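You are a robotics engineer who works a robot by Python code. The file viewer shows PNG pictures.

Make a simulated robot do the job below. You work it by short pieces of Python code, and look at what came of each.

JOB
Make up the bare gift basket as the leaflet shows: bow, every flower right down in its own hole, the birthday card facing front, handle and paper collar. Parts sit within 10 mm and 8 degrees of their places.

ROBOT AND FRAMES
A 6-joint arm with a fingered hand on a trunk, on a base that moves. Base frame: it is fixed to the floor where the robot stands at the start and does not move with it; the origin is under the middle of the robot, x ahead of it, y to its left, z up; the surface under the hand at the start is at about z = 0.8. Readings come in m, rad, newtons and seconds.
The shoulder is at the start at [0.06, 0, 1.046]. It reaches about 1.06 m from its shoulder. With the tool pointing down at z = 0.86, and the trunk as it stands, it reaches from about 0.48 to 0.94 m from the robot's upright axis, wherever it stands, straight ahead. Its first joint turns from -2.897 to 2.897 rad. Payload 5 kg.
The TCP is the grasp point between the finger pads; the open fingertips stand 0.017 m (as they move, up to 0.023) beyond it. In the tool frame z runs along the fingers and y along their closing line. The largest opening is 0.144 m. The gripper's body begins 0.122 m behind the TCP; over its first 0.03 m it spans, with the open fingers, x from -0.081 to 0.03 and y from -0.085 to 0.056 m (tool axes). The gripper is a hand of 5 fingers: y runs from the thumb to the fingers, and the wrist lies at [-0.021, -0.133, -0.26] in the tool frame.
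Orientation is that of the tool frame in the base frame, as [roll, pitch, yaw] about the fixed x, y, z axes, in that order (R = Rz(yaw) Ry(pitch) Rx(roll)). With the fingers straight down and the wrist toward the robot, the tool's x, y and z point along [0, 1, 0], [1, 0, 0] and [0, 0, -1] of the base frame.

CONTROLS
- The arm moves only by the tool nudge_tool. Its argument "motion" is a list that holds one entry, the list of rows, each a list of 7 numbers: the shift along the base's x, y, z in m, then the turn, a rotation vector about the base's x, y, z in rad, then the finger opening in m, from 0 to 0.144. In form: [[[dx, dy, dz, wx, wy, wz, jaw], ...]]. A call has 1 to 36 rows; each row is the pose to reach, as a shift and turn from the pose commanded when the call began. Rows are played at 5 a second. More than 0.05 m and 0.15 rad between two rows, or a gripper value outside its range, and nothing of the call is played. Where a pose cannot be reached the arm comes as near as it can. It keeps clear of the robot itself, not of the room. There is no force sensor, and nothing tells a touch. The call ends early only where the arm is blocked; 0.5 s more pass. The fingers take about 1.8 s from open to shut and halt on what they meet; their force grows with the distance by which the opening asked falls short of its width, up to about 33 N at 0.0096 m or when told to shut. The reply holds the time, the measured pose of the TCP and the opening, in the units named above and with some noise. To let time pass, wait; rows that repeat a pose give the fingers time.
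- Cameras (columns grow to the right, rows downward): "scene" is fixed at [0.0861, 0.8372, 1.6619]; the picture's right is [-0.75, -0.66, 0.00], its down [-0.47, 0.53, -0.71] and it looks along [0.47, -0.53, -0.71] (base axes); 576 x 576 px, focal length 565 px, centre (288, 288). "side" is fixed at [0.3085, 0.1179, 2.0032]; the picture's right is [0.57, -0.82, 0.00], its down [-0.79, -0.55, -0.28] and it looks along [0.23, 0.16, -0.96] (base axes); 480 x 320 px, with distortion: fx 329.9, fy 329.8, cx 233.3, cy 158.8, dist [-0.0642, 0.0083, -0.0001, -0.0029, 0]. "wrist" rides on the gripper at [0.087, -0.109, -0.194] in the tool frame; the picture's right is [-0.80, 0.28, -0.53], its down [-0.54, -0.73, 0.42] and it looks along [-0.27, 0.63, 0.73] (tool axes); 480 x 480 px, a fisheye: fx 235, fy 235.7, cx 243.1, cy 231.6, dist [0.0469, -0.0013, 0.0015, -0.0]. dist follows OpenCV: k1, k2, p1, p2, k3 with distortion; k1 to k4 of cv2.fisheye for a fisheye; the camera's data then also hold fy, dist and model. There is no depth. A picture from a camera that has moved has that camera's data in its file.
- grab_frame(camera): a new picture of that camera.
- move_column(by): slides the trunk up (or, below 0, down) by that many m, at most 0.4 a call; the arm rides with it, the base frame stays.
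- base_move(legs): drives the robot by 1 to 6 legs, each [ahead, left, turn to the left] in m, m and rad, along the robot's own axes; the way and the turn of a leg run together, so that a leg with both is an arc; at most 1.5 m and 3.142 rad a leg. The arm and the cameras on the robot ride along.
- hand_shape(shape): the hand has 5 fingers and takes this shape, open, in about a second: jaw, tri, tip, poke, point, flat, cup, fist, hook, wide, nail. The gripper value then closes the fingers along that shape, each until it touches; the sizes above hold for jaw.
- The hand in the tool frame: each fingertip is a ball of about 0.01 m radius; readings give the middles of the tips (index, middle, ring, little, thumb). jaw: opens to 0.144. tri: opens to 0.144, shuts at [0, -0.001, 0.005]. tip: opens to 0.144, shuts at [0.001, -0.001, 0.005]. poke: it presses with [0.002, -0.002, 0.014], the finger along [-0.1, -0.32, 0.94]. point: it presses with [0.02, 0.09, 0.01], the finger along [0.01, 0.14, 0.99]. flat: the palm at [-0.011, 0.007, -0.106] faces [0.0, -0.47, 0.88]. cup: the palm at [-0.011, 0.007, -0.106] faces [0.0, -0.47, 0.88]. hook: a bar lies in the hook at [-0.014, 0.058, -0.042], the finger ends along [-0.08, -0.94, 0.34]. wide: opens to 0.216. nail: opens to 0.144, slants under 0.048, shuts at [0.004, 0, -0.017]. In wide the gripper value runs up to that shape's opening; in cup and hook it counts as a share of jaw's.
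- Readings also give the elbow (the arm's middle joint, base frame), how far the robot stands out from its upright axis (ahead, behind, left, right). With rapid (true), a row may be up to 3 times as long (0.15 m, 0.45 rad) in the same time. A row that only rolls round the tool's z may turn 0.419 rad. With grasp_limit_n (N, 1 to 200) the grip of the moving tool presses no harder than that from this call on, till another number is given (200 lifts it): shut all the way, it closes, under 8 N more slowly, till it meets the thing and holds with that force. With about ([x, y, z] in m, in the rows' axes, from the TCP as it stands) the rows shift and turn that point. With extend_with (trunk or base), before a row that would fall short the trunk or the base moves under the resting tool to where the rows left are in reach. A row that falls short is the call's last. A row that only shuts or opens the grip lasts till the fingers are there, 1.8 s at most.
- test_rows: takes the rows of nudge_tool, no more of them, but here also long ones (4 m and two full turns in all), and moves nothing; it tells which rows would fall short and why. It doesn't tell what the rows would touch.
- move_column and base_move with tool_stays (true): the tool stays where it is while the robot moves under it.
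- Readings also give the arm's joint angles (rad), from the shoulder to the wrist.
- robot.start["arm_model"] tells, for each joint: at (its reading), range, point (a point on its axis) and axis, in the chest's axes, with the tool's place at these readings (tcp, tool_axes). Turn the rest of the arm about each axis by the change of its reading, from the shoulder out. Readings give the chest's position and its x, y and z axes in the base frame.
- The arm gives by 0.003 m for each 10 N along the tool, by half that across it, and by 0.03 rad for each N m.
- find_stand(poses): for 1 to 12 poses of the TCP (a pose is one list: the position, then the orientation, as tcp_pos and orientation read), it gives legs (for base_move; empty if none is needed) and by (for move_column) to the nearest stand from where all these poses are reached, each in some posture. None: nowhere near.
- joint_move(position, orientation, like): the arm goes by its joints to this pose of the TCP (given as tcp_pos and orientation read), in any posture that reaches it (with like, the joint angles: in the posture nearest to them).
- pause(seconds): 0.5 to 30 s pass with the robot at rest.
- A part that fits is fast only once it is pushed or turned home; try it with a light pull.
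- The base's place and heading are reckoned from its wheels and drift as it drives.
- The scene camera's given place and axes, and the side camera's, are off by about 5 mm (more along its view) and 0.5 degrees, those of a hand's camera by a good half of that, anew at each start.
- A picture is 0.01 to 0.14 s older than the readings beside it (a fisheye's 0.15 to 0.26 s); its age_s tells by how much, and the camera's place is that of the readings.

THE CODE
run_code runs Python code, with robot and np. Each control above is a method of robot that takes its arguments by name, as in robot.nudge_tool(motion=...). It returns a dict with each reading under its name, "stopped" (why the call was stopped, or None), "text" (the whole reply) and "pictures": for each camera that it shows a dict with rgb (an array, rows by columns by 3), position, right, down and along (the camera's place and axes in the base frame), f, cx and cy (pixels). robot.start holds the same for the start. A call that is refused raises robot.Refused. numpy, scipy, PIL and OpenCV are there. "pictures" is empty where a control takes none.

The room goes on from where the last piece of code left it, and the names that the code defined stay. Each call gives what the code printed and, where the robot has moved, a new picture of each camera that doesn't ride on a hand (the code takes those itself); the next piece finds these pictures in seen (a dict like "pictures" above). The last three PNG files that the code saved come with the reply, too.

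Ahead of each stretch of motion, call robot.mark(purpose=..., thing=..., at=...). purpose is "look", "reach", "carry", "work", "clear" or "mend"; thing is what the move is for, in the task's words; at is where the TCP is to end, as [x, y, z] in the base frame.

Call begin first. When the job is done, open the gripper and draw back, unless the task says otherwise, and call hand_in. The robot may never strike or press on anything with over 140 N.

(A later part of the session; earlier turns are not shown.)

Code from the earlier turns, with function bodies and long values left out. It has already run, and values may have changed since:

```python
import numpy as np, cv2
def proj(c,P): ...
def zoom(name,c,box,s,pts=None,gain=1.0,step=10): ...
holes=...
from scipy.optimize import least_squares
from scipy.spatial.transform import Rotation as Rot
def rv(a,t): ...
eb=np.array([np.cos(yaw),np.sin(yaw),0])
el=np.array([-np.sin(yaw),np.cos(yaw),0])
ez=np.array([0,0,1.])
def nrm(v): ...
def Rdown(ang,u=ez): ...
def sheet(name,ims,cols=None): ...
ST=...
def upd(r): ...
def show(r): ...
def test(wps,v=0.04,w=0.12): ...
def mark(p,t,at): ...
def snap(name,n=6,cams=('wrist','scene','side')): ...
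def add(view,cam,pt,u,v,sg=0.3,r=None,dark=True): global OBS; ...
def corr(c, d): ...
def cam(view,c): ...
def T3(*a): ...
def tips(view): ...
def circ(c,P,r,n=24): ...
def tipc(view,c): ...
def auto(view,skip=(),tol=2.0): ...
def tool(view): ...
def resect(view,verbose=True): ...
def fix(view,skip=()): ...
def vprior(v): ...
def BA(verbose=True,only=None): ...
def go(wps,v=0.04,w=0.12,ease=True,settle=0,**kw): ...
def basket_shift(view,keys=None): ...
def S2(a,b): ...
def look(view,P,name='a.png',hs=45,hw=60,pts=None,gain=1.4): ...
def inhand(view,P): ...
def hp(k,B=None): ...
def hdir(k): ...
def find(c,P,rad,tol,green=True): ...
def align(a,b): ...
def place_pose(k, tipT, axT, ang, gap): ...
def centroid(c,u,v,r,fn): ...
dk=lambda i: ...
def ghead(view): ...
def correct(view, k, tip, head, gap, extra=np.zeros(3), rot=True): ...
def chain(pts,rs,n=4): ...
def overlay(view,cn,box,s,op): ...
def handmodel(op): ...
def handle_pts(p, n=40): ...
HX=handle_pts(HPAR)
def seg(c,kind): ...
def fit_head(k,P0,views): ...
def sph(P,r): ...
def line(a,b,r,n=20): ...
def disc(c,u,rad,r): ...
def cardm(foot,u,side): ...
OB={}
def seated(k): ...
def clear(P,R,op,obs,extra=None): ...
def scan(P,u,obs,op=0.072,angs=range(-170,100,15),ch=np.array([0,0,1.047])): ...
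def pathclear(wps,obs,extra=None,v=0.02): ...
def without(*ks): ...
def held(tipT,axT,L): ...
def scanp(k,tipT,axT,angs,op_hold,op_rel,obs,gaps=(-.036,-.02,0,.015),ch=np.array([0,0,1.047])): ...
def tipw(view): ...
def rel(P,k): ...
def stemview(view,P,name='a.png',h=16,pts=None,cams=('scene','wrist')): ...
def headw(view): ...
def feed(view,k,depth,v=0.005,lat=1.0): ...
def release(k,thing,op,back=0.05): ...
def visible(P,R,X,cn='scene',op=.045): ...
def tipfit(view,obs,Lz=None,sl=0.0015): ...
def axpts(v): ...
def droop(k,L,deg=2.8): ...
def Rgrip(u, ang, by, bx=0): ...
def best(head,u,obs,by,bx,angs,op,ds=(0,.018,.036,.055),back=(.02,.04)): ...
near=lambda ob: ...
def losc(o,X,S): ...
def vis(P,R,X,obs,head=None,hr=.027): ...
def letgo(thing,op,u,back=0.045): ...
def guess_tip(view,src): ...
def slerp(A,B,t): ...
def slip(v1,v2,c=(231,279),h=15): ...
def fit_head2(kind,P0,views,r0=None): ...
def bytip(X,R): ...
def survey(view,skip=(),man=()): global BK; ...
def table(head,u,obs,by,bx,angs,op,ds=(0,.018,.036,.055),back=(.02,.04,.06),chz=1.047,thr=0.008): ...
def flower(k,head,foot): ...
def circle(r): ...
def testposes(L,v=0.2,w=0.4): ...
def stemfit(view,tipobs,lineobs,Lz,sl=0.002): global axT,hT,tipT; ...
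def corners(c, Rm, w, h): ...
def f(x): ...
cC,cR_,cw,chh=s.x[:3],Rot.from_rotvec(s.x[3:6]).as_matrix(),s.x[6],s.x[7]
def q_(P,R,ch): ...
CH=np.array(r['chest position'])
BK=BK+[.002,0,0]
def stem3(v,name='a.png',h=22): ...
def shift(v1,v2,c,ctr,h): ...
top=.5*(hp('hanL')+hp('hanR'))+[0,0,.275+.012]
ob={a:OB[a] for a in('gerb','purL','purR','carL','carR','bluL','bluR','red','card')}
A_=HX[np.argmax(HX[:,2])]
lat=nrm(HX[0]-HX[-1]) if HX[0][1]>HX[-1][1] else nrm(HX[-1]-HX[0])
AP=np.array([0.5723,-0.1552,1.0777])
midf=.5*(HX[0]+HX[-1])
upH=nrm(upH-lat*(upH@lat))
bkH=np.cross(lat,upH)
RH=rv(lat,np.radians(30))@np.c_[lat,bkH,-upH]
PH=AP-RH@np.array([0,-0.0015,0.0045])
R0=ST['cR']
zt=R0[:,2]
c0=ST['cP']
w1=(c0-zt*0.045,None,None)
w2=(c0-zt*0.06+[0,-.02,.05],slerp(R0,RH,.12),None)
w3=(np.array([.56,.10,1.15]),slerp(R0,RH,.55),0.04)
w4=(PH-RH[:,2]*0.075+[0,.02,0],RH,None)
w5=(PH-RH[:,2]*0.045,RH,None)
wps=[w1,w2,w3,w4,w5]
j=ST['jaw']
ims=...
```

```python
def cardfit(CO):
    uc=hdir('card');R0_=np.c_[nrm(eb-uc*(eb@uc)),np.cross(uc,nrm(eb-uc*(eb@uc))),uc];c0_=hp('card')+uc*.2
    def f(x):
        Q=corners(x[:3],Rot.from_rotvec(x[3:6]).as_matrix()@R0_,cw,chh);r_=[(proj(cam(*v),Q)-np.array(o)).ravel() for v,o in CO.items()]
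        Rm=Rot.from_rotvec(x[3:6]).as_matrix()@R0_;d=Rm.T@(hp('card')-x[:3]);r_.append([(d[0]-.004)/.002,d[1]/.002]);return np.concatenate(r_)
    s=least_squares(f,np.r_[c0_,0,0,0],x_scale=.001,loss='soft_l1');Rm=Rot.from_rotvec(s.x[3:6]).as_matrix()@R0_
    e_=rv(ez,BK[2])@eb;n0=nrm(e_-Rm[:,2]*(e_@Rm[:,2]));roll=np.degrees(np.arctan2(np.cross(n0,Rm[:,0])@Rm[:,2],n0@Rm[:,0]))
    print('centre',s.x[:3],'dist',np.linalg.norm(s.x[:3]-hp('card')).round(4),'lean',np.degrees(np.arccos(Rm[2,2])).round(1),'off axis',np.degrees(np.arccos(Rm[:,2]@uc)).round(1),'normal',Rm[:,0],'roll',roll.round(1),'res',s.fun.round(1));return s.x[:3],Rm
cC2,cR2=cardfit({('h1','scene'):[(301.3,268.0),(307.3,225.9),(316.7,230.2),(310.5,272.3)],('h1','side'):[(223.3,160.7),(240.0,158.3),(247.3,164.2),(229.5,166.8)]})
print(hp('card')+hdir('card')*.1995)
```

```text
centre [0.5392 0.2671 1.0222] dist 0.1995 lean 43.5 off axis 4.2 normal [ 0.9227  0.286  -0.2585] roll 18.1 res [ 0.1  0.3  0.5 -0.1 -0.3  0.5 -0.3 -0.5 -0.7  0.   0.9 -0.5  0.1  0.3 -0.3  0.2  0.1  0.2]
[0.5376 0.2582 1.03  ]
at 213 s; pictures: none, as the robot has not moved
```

```python
e_=rv(ez,BK[2])@eb;up2=cR2[:,2];n0=rv(up2,np.radians(-1))@nrm(e_-up2*(e_@up2))
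RM=np.c_[np.cross(up2,n0),n0,-up2];S_=cC2+cR2[:,0]*0.004;PM=S_-n0*0.0005+up2*0.009;print(PM,RM,np.linalg.det(RM))
def cardob(c,Rm): return np.vstack([line(hp('card'),c,.003)]+[line(c+Rm[:,2]*h-Rm[:,1]*.034,c+Rm[:,2]*h+Rm[:,1]*.034,.002,14) for h in np.linspace(-.016,.016,7)])
OB['card']=cardob(cC2,cR2)
R0=ST['cR'];off=np.array([.002,-.001,0])
wps=[(ST['cP']+[-.005,.06,.035],slerp(R0,RM,.1),None),(np.array([.555,.16,1.15]),slerp(R0,RM,.65),0.036),(PM+off+up2*0.065+[0,-.01,.015],RM,None),(PM+off+up2*0.04,RM,None)]
pathclear(wps,OB);t=test(wps);print(clear(PM,RM,.036,OB))
assert t['text'].startswith('every')
mark('mend','birthday card',PM);go(wps,v=0.04,w=0.1,settle=2)
snap('m1');look('m1',cC2,pts=list(corners(cC2,cR2,cw,chh)))
```

```text
[0.5423 0.2744 1.0277] [[-0.0625  0.998   0.0103]
 [ 0.7233  0.0524 -0.6885]
 [-0.6877 -0.0356 -0.7252]] 1.0000000000000002
min clearance 0.0225 card at 25 / 26 [0.5439 0.3009 1.0568]
14 every row is in reach
fingertips at the last pose, as now bent (base frame): [[0.571, 0.308, 1.043], [0.573, 0.29, 1.06], [0.533, 0.33, 1.138], [0.532, 0.325, 1.156], [0.511, 0.297, 1.055]]
(np.float64(0.009983198714488528), 'card')
t 217.3 stop None tcp [0.5424 0.3022 1.0569] dP [-1.452   1.2944  0.1485] dR [-0.946   2.4631 -4.4354] open 0.0354 q [-0.916, 0.391, 0.0, 1.463, -1.466, 1.738, 0.26] ch 1.0319
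at 217 s; pictures: scene, side, a.png
```

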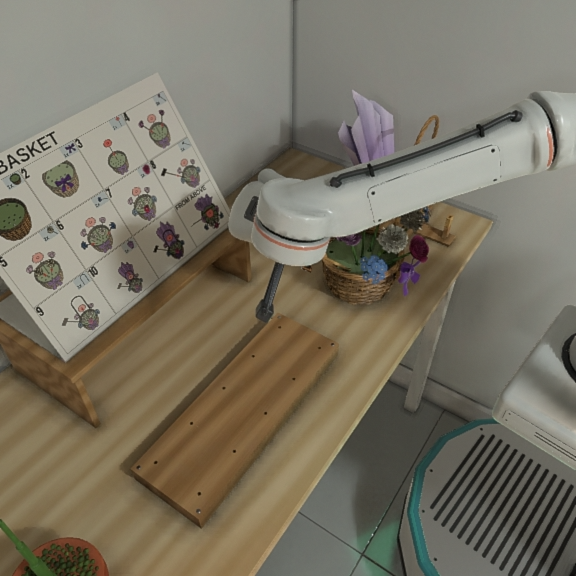

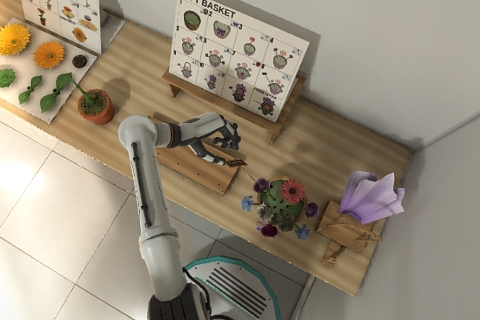

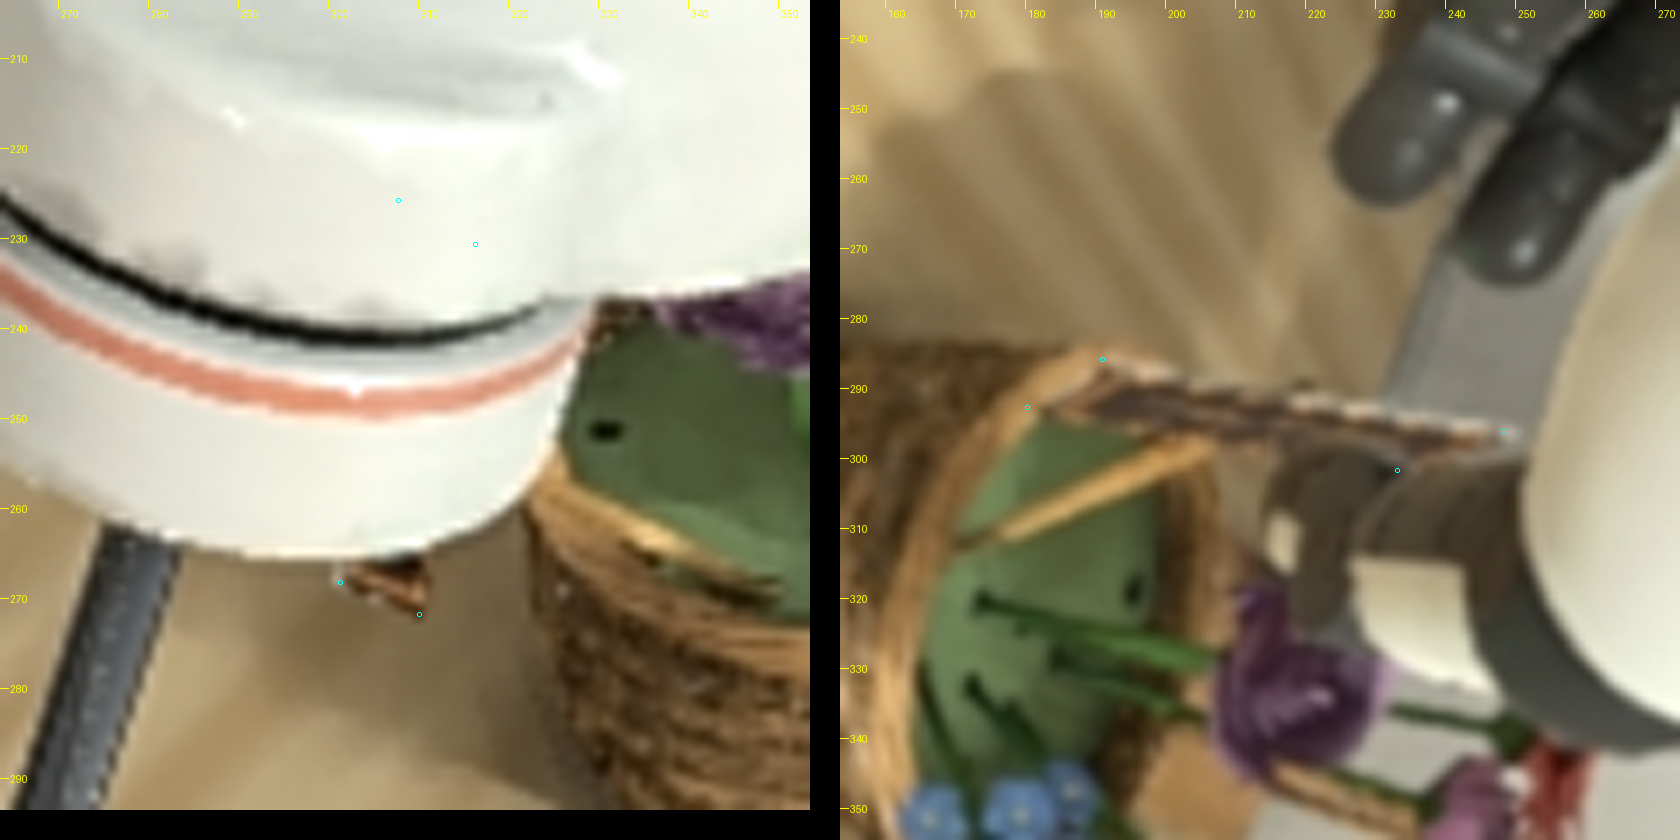

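```python
off=np.array([.0015,-.001,0])
go([(PM+off,RM,0.026)],v=0.015,settle=1)
r=go([(None,None,0.0)],grasp_limit_n=4);print(r['fingertips'])
snap('m2')
cS=S_-n0*0.004;RS=np.c_[n0,RM[:,0],up2]
ims=[zoom(None,cam('m2','wrist'),(160,245,270,335),8,list(corners(cS,RS,cw,chh)),1.5,10),zoom(None,cam('m2','side'),(215,140,285,210),10,list(corners(cS,RS,cw,chh)),1.5,10)];sheet('a.png',ims)
```

```text
t 218.8 stop None tcp [0.5429 0.2733 1.0278] dP [-0.8624 -0.0652  0.0547] dR [-0.946   2.4631 -4.4354] open 0.0266 q [-0.887, 0.349, 0.0, 1.595, -1.442, 1.637, 0.36] ch 1.0319
t 220.5 stop None tcp [0.5428 0.2734 1.028 ] dP [-0.9624  0.0348  0.2547] dR [-0.946   2.4631 -4.4354] open 0.0001 q [-0.888, 0.349, 0.0, 1.595, -1.442, 1.637, 0.36] ch 1.0319
[[0.0119, 0.0055, 0.0063], [-0.0126, 0.0067, 0.0064], [-0.0349, -0.0102, -0.0794], [-0.0513, -0.0121, -0.0898], [-0.0005, -0.0139, 0.0035]]
at 220 s; pictures: scene, side, a.png
```

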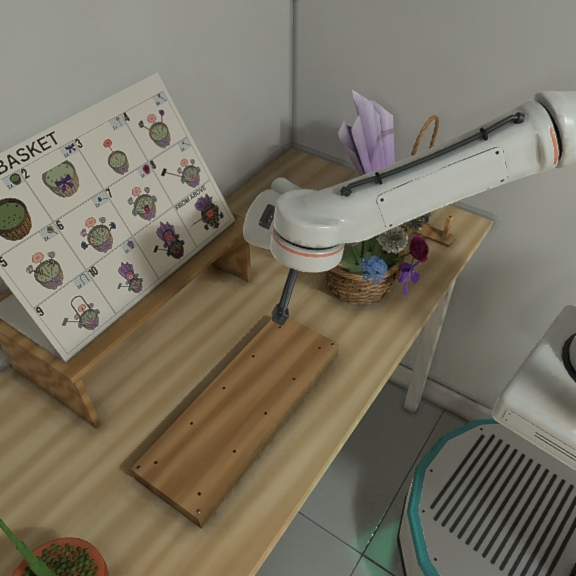

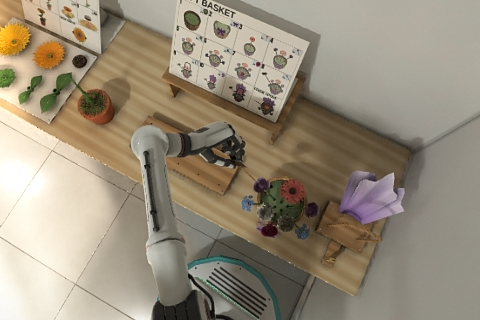

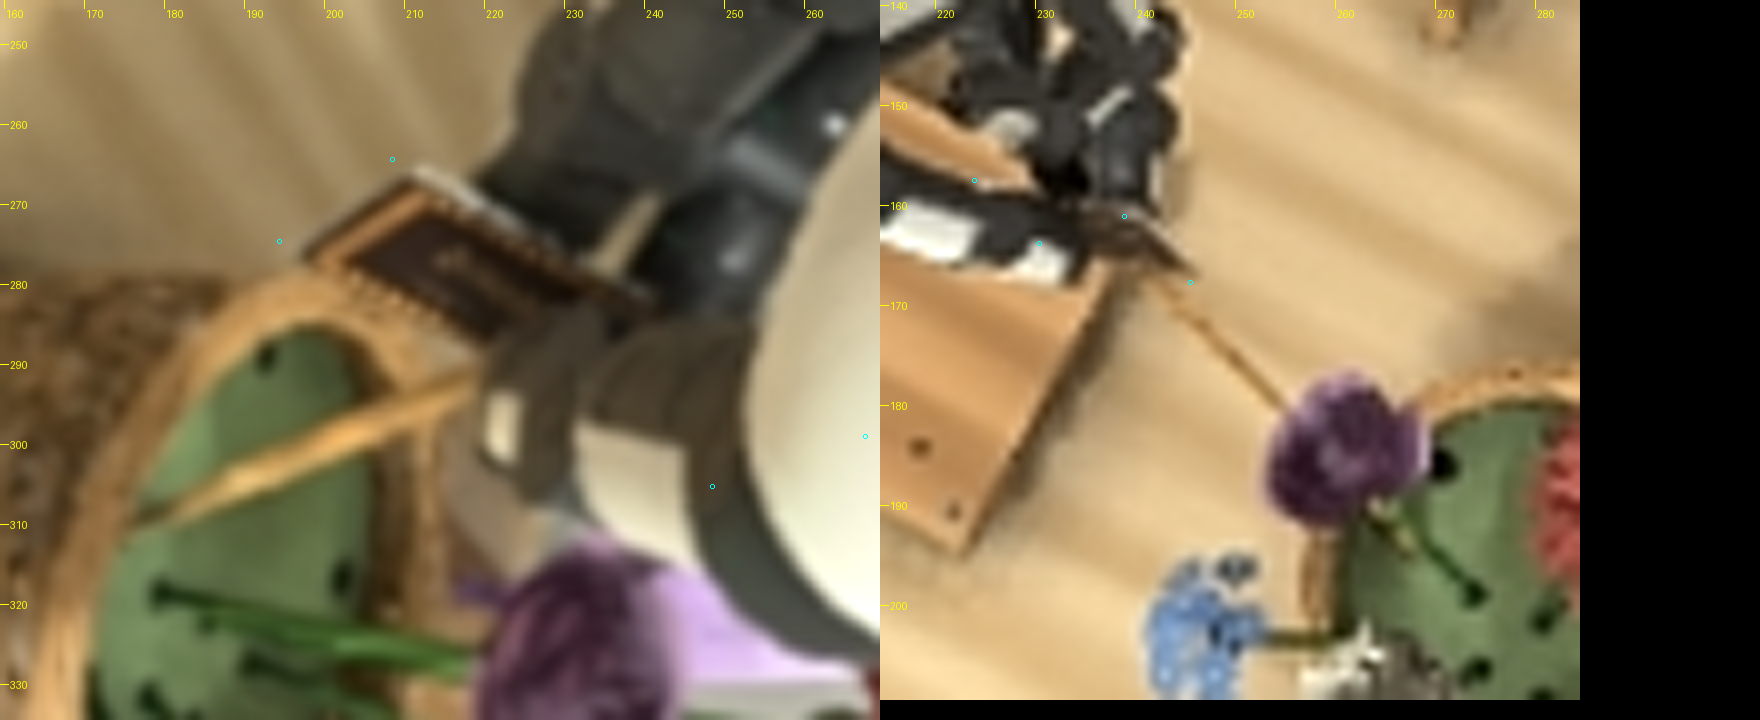

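```python
mark('clear','birthday card',PM+up2*0.045)
rows=[[0,0,0,0,0,0,j] for j in(0.0035,0.007,0.011,0.016,0.022,0.028,0.028)]
r=robot.nudge_tool(motion=[rows]);upd(r);ST['jaw']=0.028;show(r)
snap('m3')
ims=[zoom(None,cam('m3','wrist'),(160,245,270,335),8,list(corners(cS,RS,cw,chh)),1.5,10),zoom(None,cam('m3','side'),(215,140,285,210),10,list(corners(cS,RS,cw,chh)),1.5,10)];sheet('a.png',ims)
```

```text
t 223.4 stop None tcp [0.5429 0.2733 1.0279] dP [-0.8624 -0.0652  0.1547] dR [-0.946   2.4631 -4.4354] open 0.0261 q [-0.887, 0.349, 0.0, 1.595, -1.442, 1.637, 0.36] ch 1.0319
at 223 s; pictures: scene, side, a.png
```

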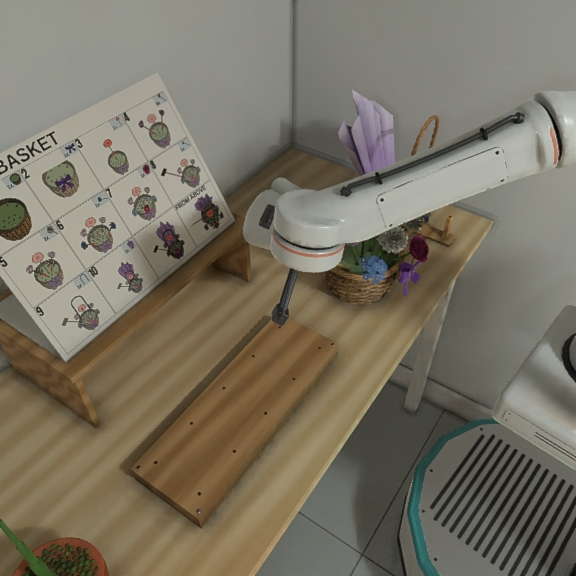

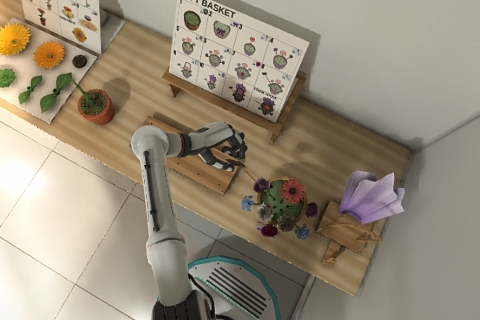

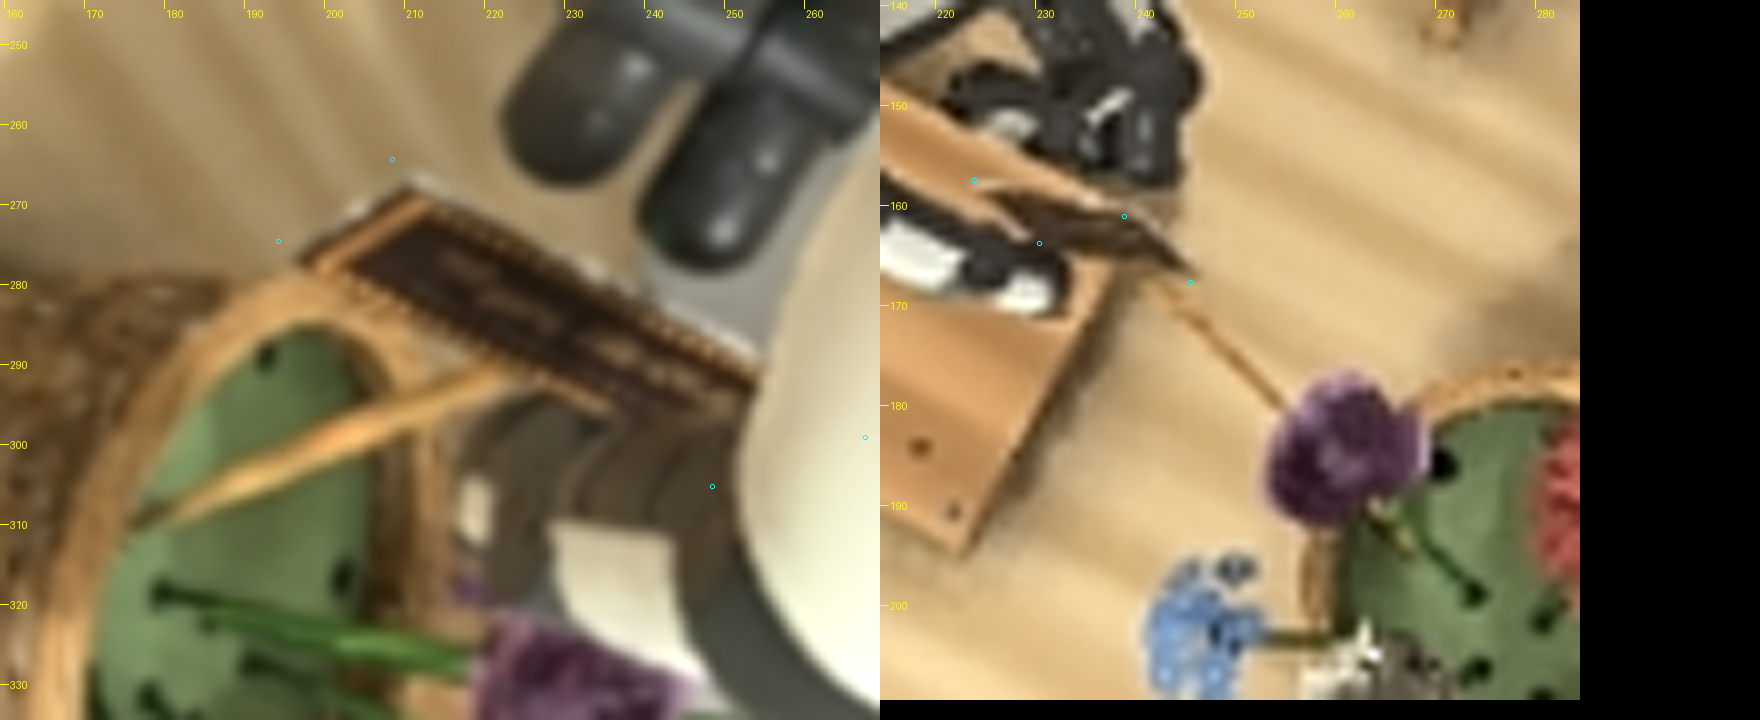

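```python
def cardfit2(pts,lines):
    uc=hdir('card');R0_=np.c_[nrm(eb-uc*(eb@uc)),np.cross(uc,nrm(eb-uc*(eb@uc))),uc];c0_=hp('card')+uc*.2
    def f(x):
        Rm=Rot.from_rotvec(x[3:6]).as_matrix()@R0_;Q=corners(x[:3],Rm,cw,chh);r_=[proj(cam(v,c),Q[i])-np.array(o) for v,c,i,o in pts]
        for v,c,i,j,o in lines:
            pl=proj(cam(v,c),np.linspace(Q[i],Q[j],40));m=int(np.clip(np.argmin(np.linalg.norm(pl-o,axis=1)),0,38));t=nrm(pl[m+1]-pl[m]);d=np.array(o)-pl[m];r_.append([t[0]*d[1]-t[1]*d[0]])
        d=Rm.T@(hp('card')-x[:3]);r_.append([(d[0]-.004)/.002,d[1]/.002,(d[2]+.1995)/.002]);return np.concatenate(r_)
    s=least_squares(f,np.r_[c0_,0,0,0],x_scale=.001,loss='soft_l1');Rm=Rot.from_rotvec(s.x[3:6]).as_matrix()@R0_
    e_=rv(ez,BK[2])@eb;n0=nrm(e_-Rm[:,2]*(e_@Rm[:,2]));roll=np.degrees(np.arctan2(np.cross(n0,Rm[:,0])@Rm[:,2],n0@Rm[:,0]))
    print('centre',s.x[:3],'off axis',np.degrees(np.arccos(Rm[:,2]@uc)).round(1),'normal',Rm[:,0],'roll',roll.round(1),'res',s.fun.round(1));return s.x[:3],Rm
cC3,cR3=cardfit2([('m3','wrist',0,(210.7,267.5)),('m3','wrist',3,(196.5,277.3)),('m3','side',0,(224,158.3)),('m3','side',1,(239.3,160.6)),('m3','side',2,(246,167))],[('m3','wrist',0,1,(253,291.5)),('m3','wrist',3,2,(235,297))])
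```

```text
centre [0.5384 0.2666 1.0238] off axis 3.4 normal [ 0.9942  0.0881 -0.0616] roll 1.5 res [ 0.1  0.1 -0.5 -0.1 -0.1 -0.3  0.3  0.4  0.1  0.6  0.8 -0.5 -0.2  0.2 -0.4]
at 223 s; pictures: none, as the robot has not moved
```

```python
OB['card']=cardob(cC3,cR3)
survey('h1')
ims=[zoom(None,cam('h1','wrist'),(160,240,250,315),10,list(HX[::4]),1.7,5),zoom(None,cam('h1','scene'),(405,105,450,165),13,list(HX[::4]),1.4,5)];sheet('a.png',ims)
ims=[zoom(None,cam('m3','side'),(320,212,390,250),14,list(HX[::4]),1.5,5),zoom(None,cam('b8','wrist'),(50,10,170,230),4,list(HX[::4]),1.4,10)];sheet('b.png',ims)
```

```text
survey h1 {'wrist': [], 'scene': ['colL'], 'side': []} VD [0. 0. 0. 0. 0. 0.] basket mm [3.1 0.7] deg -0.8 rms px 0.02
at 223 s; pictures: a.png, b.png
```

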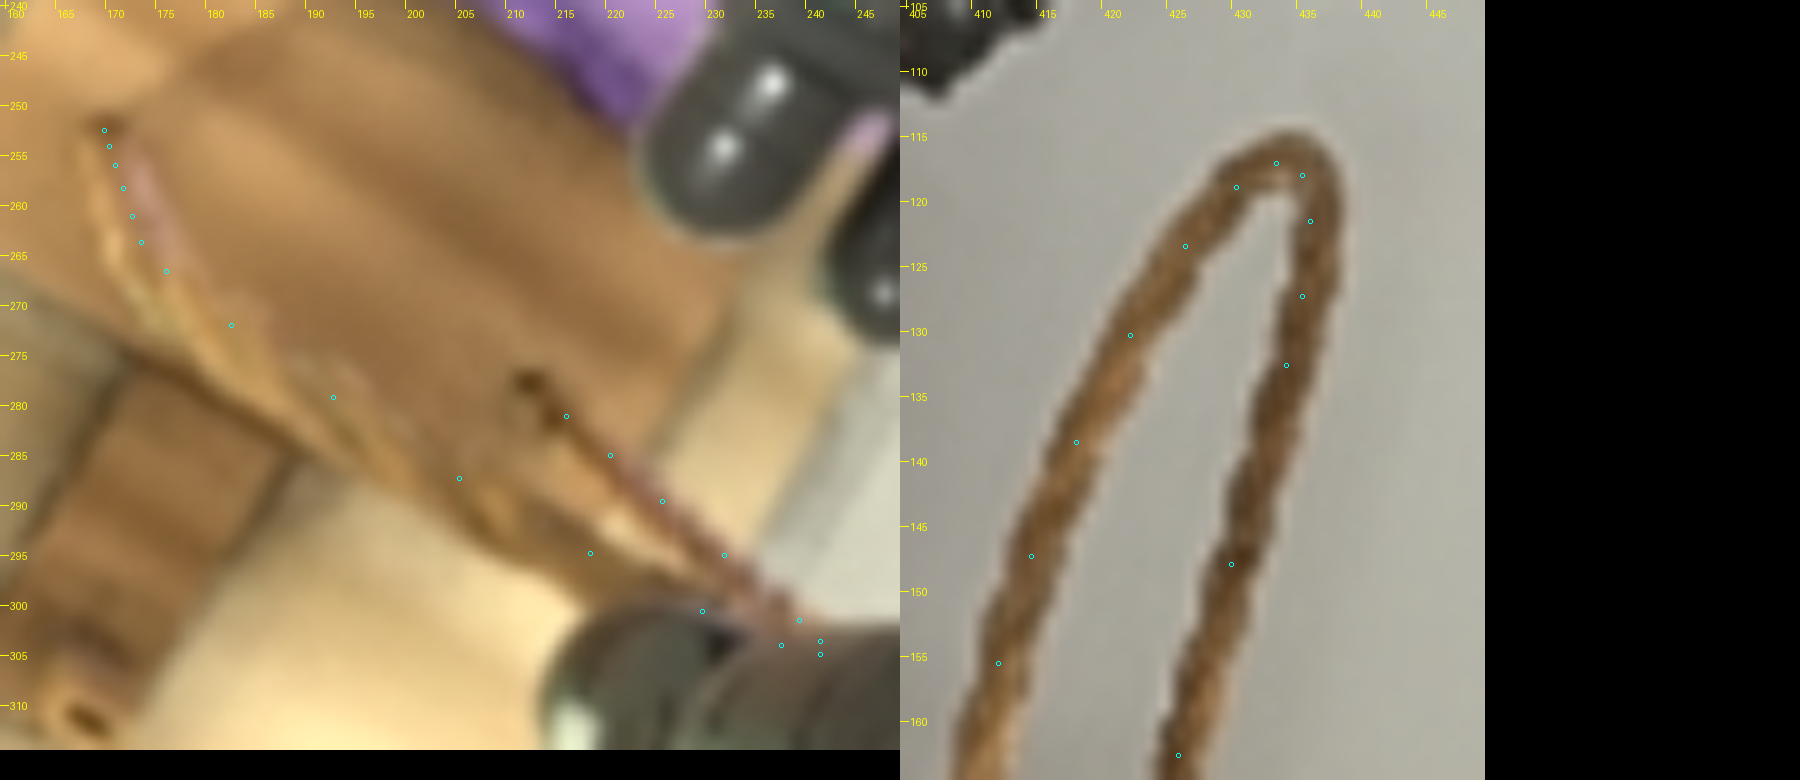

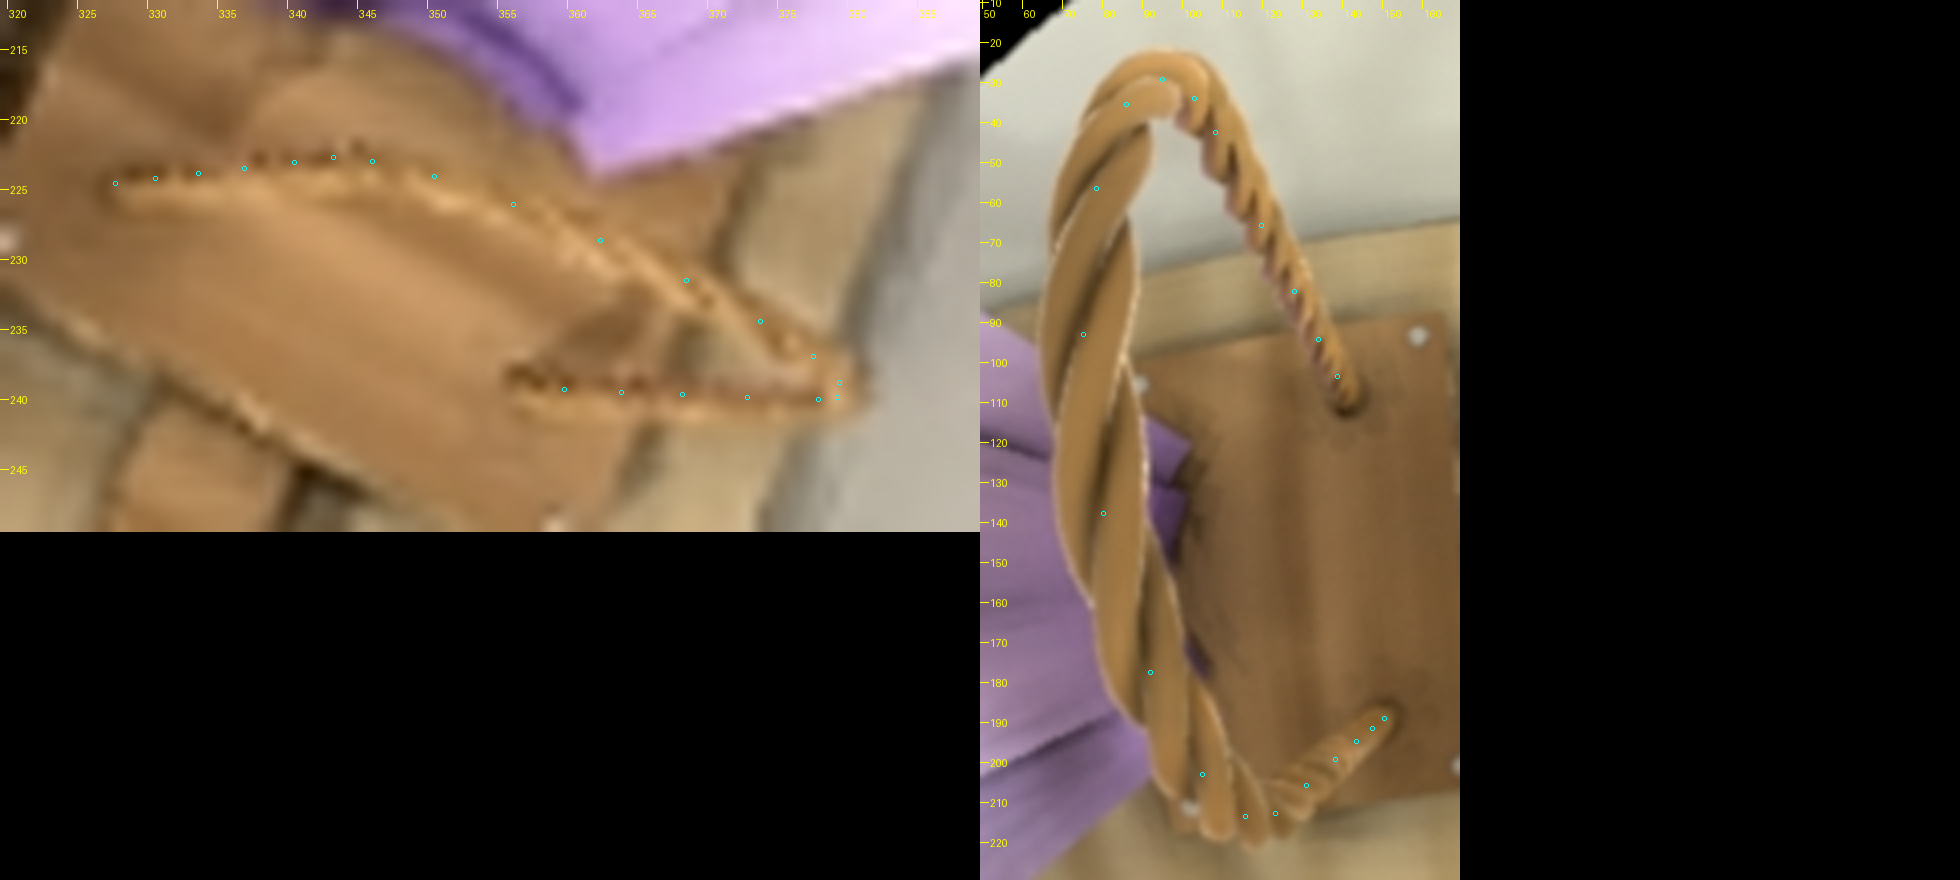

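```python
AP=np.array([0.5715,-0.1553,1.0777]);PH=AP-RH@np.array([0,-0.002,0.0045]);off=np.array([.0012,0,.001])
R0=ST['cR'];zt=R0[:,2];c0=ST['cP']
w1=(c0-zt*0.04,None,None)
w2=(c0-zt*0.055+[0,-.02,.055],slerp(R0,RH,.12),None);w3=(np.array([.56,.10,1.15]),slerp(R0,RH,.55),0.036);w4=(PH-RH[:,2]*0.07+[0,.02,0],RH,None);w5=(PH+off-RH[:,2]*0.035,RH,None)
pathclear([w1,w2,w3,w4,w5],OB)
go([w1],v=0.025,ease=False)
mark('reach','handle',PH);go([w2,w3,w4,w5],v=0.04,w=0.1,ease=False);go([(PH+off,RH,0.028)],v=0.014,settle=2)
snap('h2');print(inhand('h2',AP),ST['r']['fingertips'])
ims=[zoom(None,cam('h2','wrist'),(170,235,280,325),8,list(HX[::4]),1.6,10),zoom(None,cam('h2','scene'),(405,90,460,145),13,list(HX[::4]),1.4,5)];sheet('a.png',ims)
ims=[zoom(None,cam('h2','scene'),(280,210,350,290),9,list(corners(cC3,cR3,cw,chh)),1.5,10),zoom(None,cam('h2','side'),(215,140,285,210),10,list(corners(cC3,cR3,cw,chh)),1.5,10)];sheet('b.png',ims)
```

```text
min clearance 0.0066 card at 0 / 29 [0.5436 0.287  1.0422]
t 224.3 stop None tcp [0.5411 0.3023 1.056 ] dP [-2.252   1.3944 -0.7515] dR [-0.946   2.4631 -4.4354] open 0.0262 q [-0.92, 0.387, 0.0, 1.466, -1.466, 1.738, 0.262] ch 1.0319
t 228.2 stop None tcp [ 0.5902 -0.151   1.1142] dP [-1.5559  1.8852  0.927 ] dR [-2.2434  1.793   0.1528] open 0.0346 q [0.316, 0.318, 0.0, 1.222, -0.447, 1.721, -0.972] ch 1.0308
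t 229.9 stop None tcp [ 0.5758 -0.1534  1.0814] dP [-0.649   1.4249 -0.4575] dR [-1.9919 -0.1901 -0.8452] open 0.0286 q [0.328, 0.265, 0.0, 1.368, -0.391, 1.597, -0.941] ch 1.0308
[ 0.0002 -0.0007  0.006 ] [[0.012, 0.0236, 0.0056], [-0.0113, 0.0238, 0.0044], [-0.0363, -0.0098, -0.079], [-0.052, -0.0112, -0.0891], [-0.0001, -0.0238, 0.0035]]
at 230 s; pictures: scene, side, a.png, b.png
```

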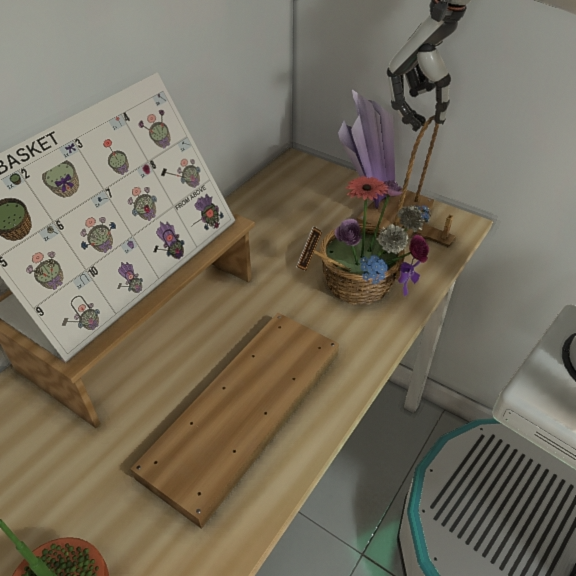

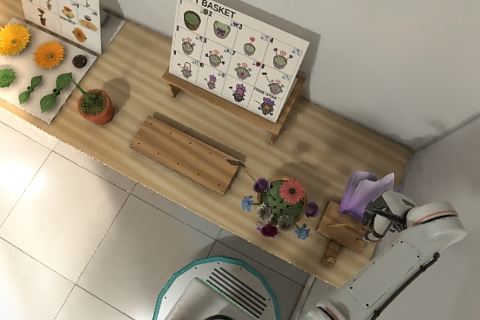

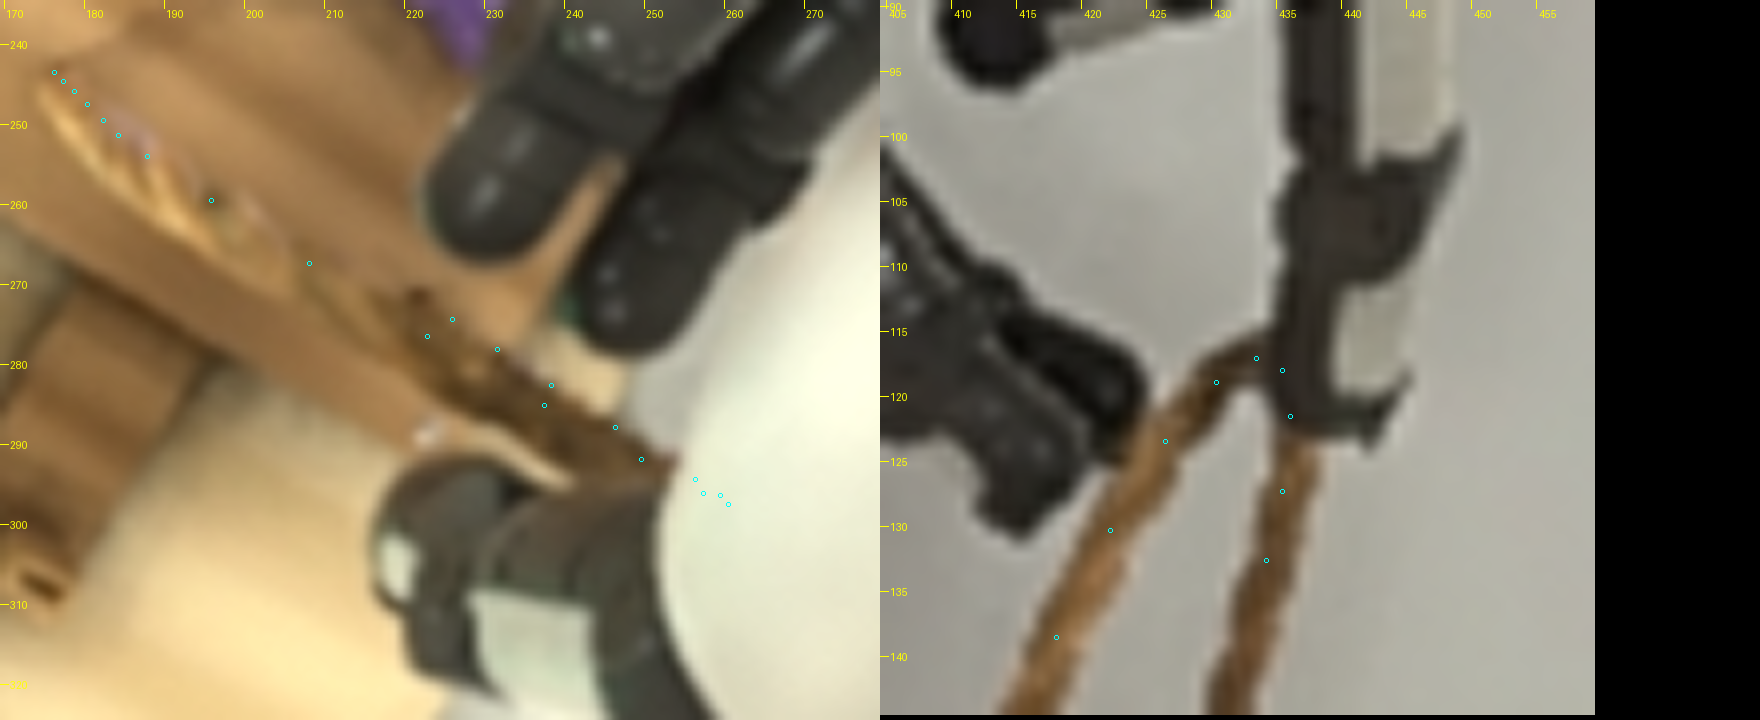

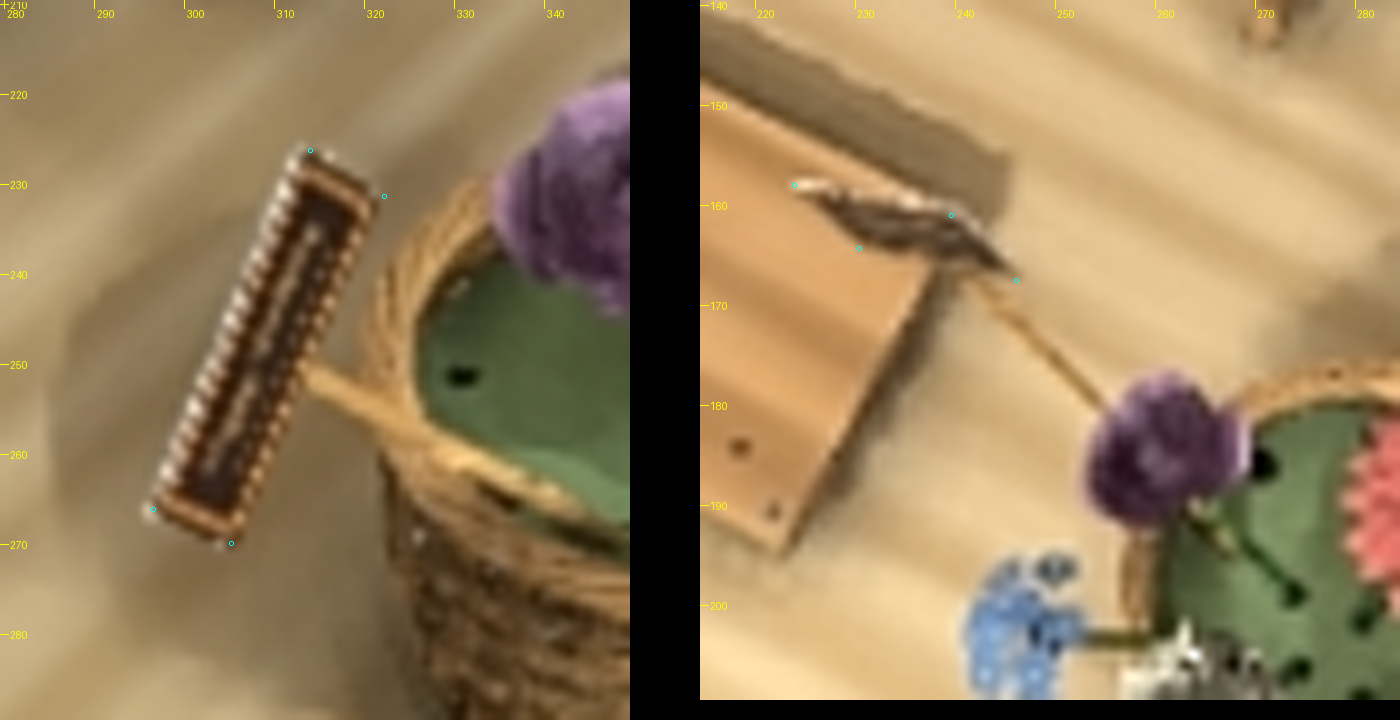

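```python
go([(ST['cP']+RH[:,2]*0.002,None,0.024)],v=0.004,ease=False)
r=go([(None,None,0.0)],grasp_limit_n=10);print(r['fingertips'])
snap('h3')
ims=[zoom(None,cam('h3','wrist'),(170,235,280,325),8,list(HX[::4]),1.6,10),zoom(None,cam('h3','scene'),(385,90,460,230),6,list(HX[::4]),1.4,10)];sheet('a.png',ims)
```

```text
t 230.6 stop None tcp [ 0.574  -0.1546  1.0788] dP [-1.5743  0.3358 -1.2623] dR [-0.3805  3.0372 -2.8451] open 0.0256 q [0.33, 0.264, 0.0, 1.375, -0.387, 1.59, -0.941] ch 1.0308
t 232.1 stop None tcp [ 0.5741 -0.1545  1.0789] dP [-1.4743  0.4358 -1.1623] dR [-2.1164  0.8041 -2.8462] open 0.0049 q [0.33, 0.264, 0.0, 1.375, -0.387, 1.59, -0.939] ch 1.0308
[[0.0112, 0.0106, 0.0063], [-0.0118, 0.0109, 0.0061], [-0.0348, -0.0106, -0.0851], [-0.0511, -0.0096, -0.0937], [-0.0003, -0.0153, 0.0045]]
at 232 s; pictures: scene, side, a.png
```

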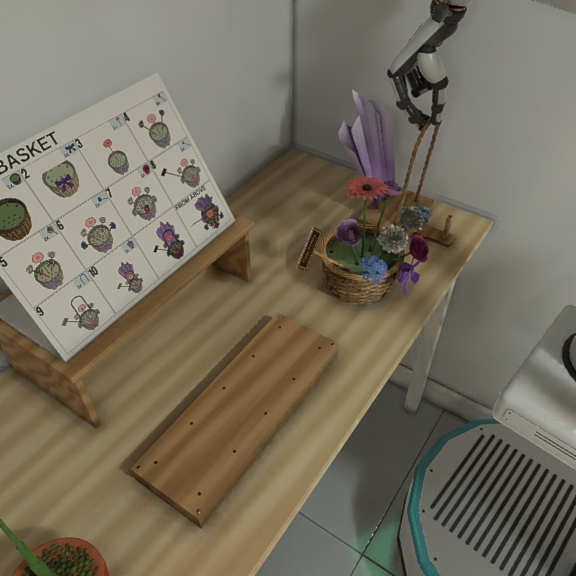

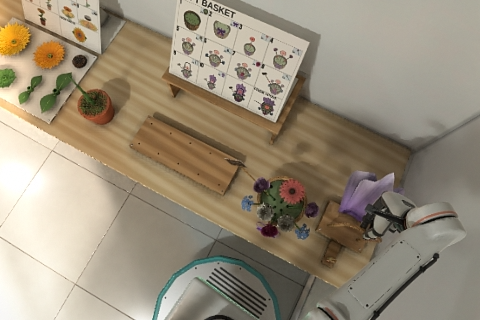

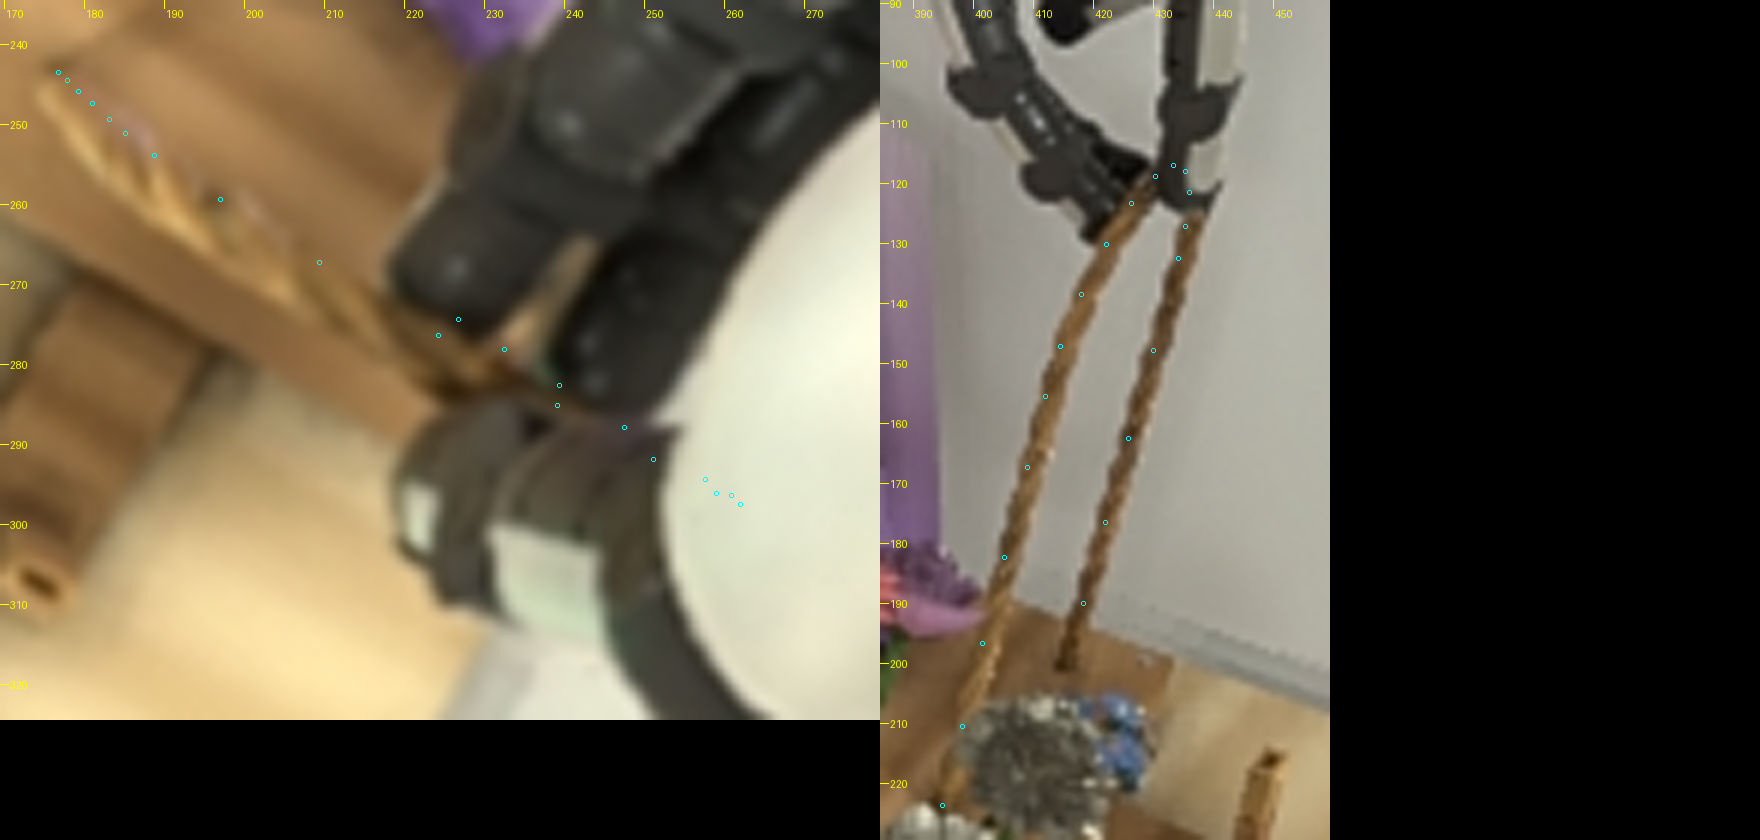

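```python
z0=ST['r']['chest position'][2]
top=.5*(hp('hanL')+hp('hanR'))
mark('carry','handle',top+[0,0,.243])
r=robot.move_column(by=0.12);upd(r);show(r);CH=np.array(r['chest position']);ST['cP']=ST['cP']+[0,0,CH[2]-z0];print(ST['P']-ST['cP'],r['fingertips'])
snap('h4',n=8)
p3,R3=tool('h3');p4,R4=tool('h4')
HW=np.vstack([HX[0]-upH*.03,HX,HX[-1]-upH*.03])+[-.001,0,0];HT=(HW-p3)@R3
pts=list((p4+HT@R4.T)[[0,1,10,20,30,40,50,60,70,80,81]])
ims=[zoom(None,cam('h4','wrist'),(160,225,260,305),9,pts,1.6,10),zoom(None,cam('h4','scene'),(385,50,475,210),5,pts,1.4,10),zoom(None,cam('h4','side'),(320,200,390,260),9,pts,1.4,10)];sheet('a.png',ims)
```

```text
t 234.1 stop None tcp [ 0.5745 -0.155   1.1997] dP [ -1.0743  -0.0642 119.6377] dR [-2.3664  2.7874 -1.8482] open 0.0049 q [0.33, 0.264, 0.0, 1.375, -0.387, 1.592, -0.941] ch 1.1505
[-0.0011 -0.0001 -0.0001] [[0.0132, 0.0107, 0.0062], [-0.0129, 0.0105, 0.0058], [-0.0366, -0.0073, -0.0921], [-0.0525, -0.0082, -0.0996], [-0.0003, -0.0153, 0.0045]]
at 234 s; pictures: scene, side
```

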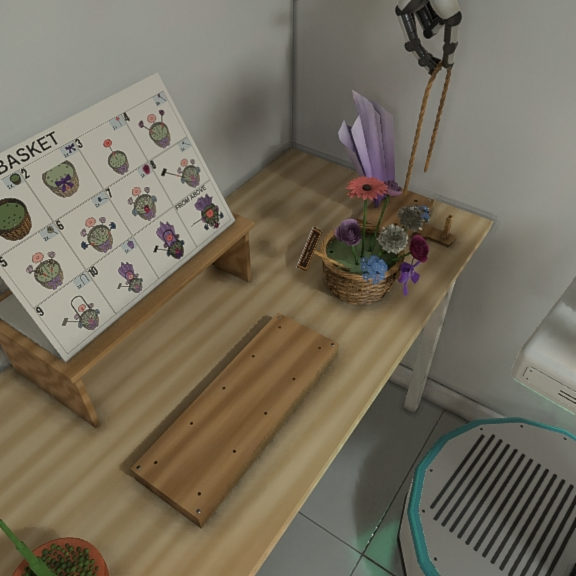

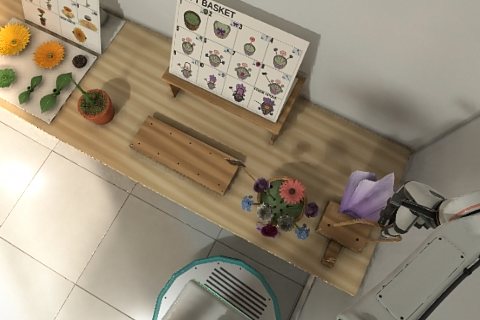

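```python
ims=[zoom(None,cam('h4','wrist'),(160,225,260,305),9,pts,1.6,10),zoom(None,cam('h4','side'),(330,205,410,265),12,pts,1.4,10)];sheet('a.png',ims)
ims=[zoom(None,cam('h4','scene'),(385,50,475,210),6,pts,1.4,10),zoom(None,cam('h4','scene'),(395,155,440,205),19,pts,1.4,5)];sheet('b.png',ims)
```

```text
at 234 s; pictures: a.png, b.png
```

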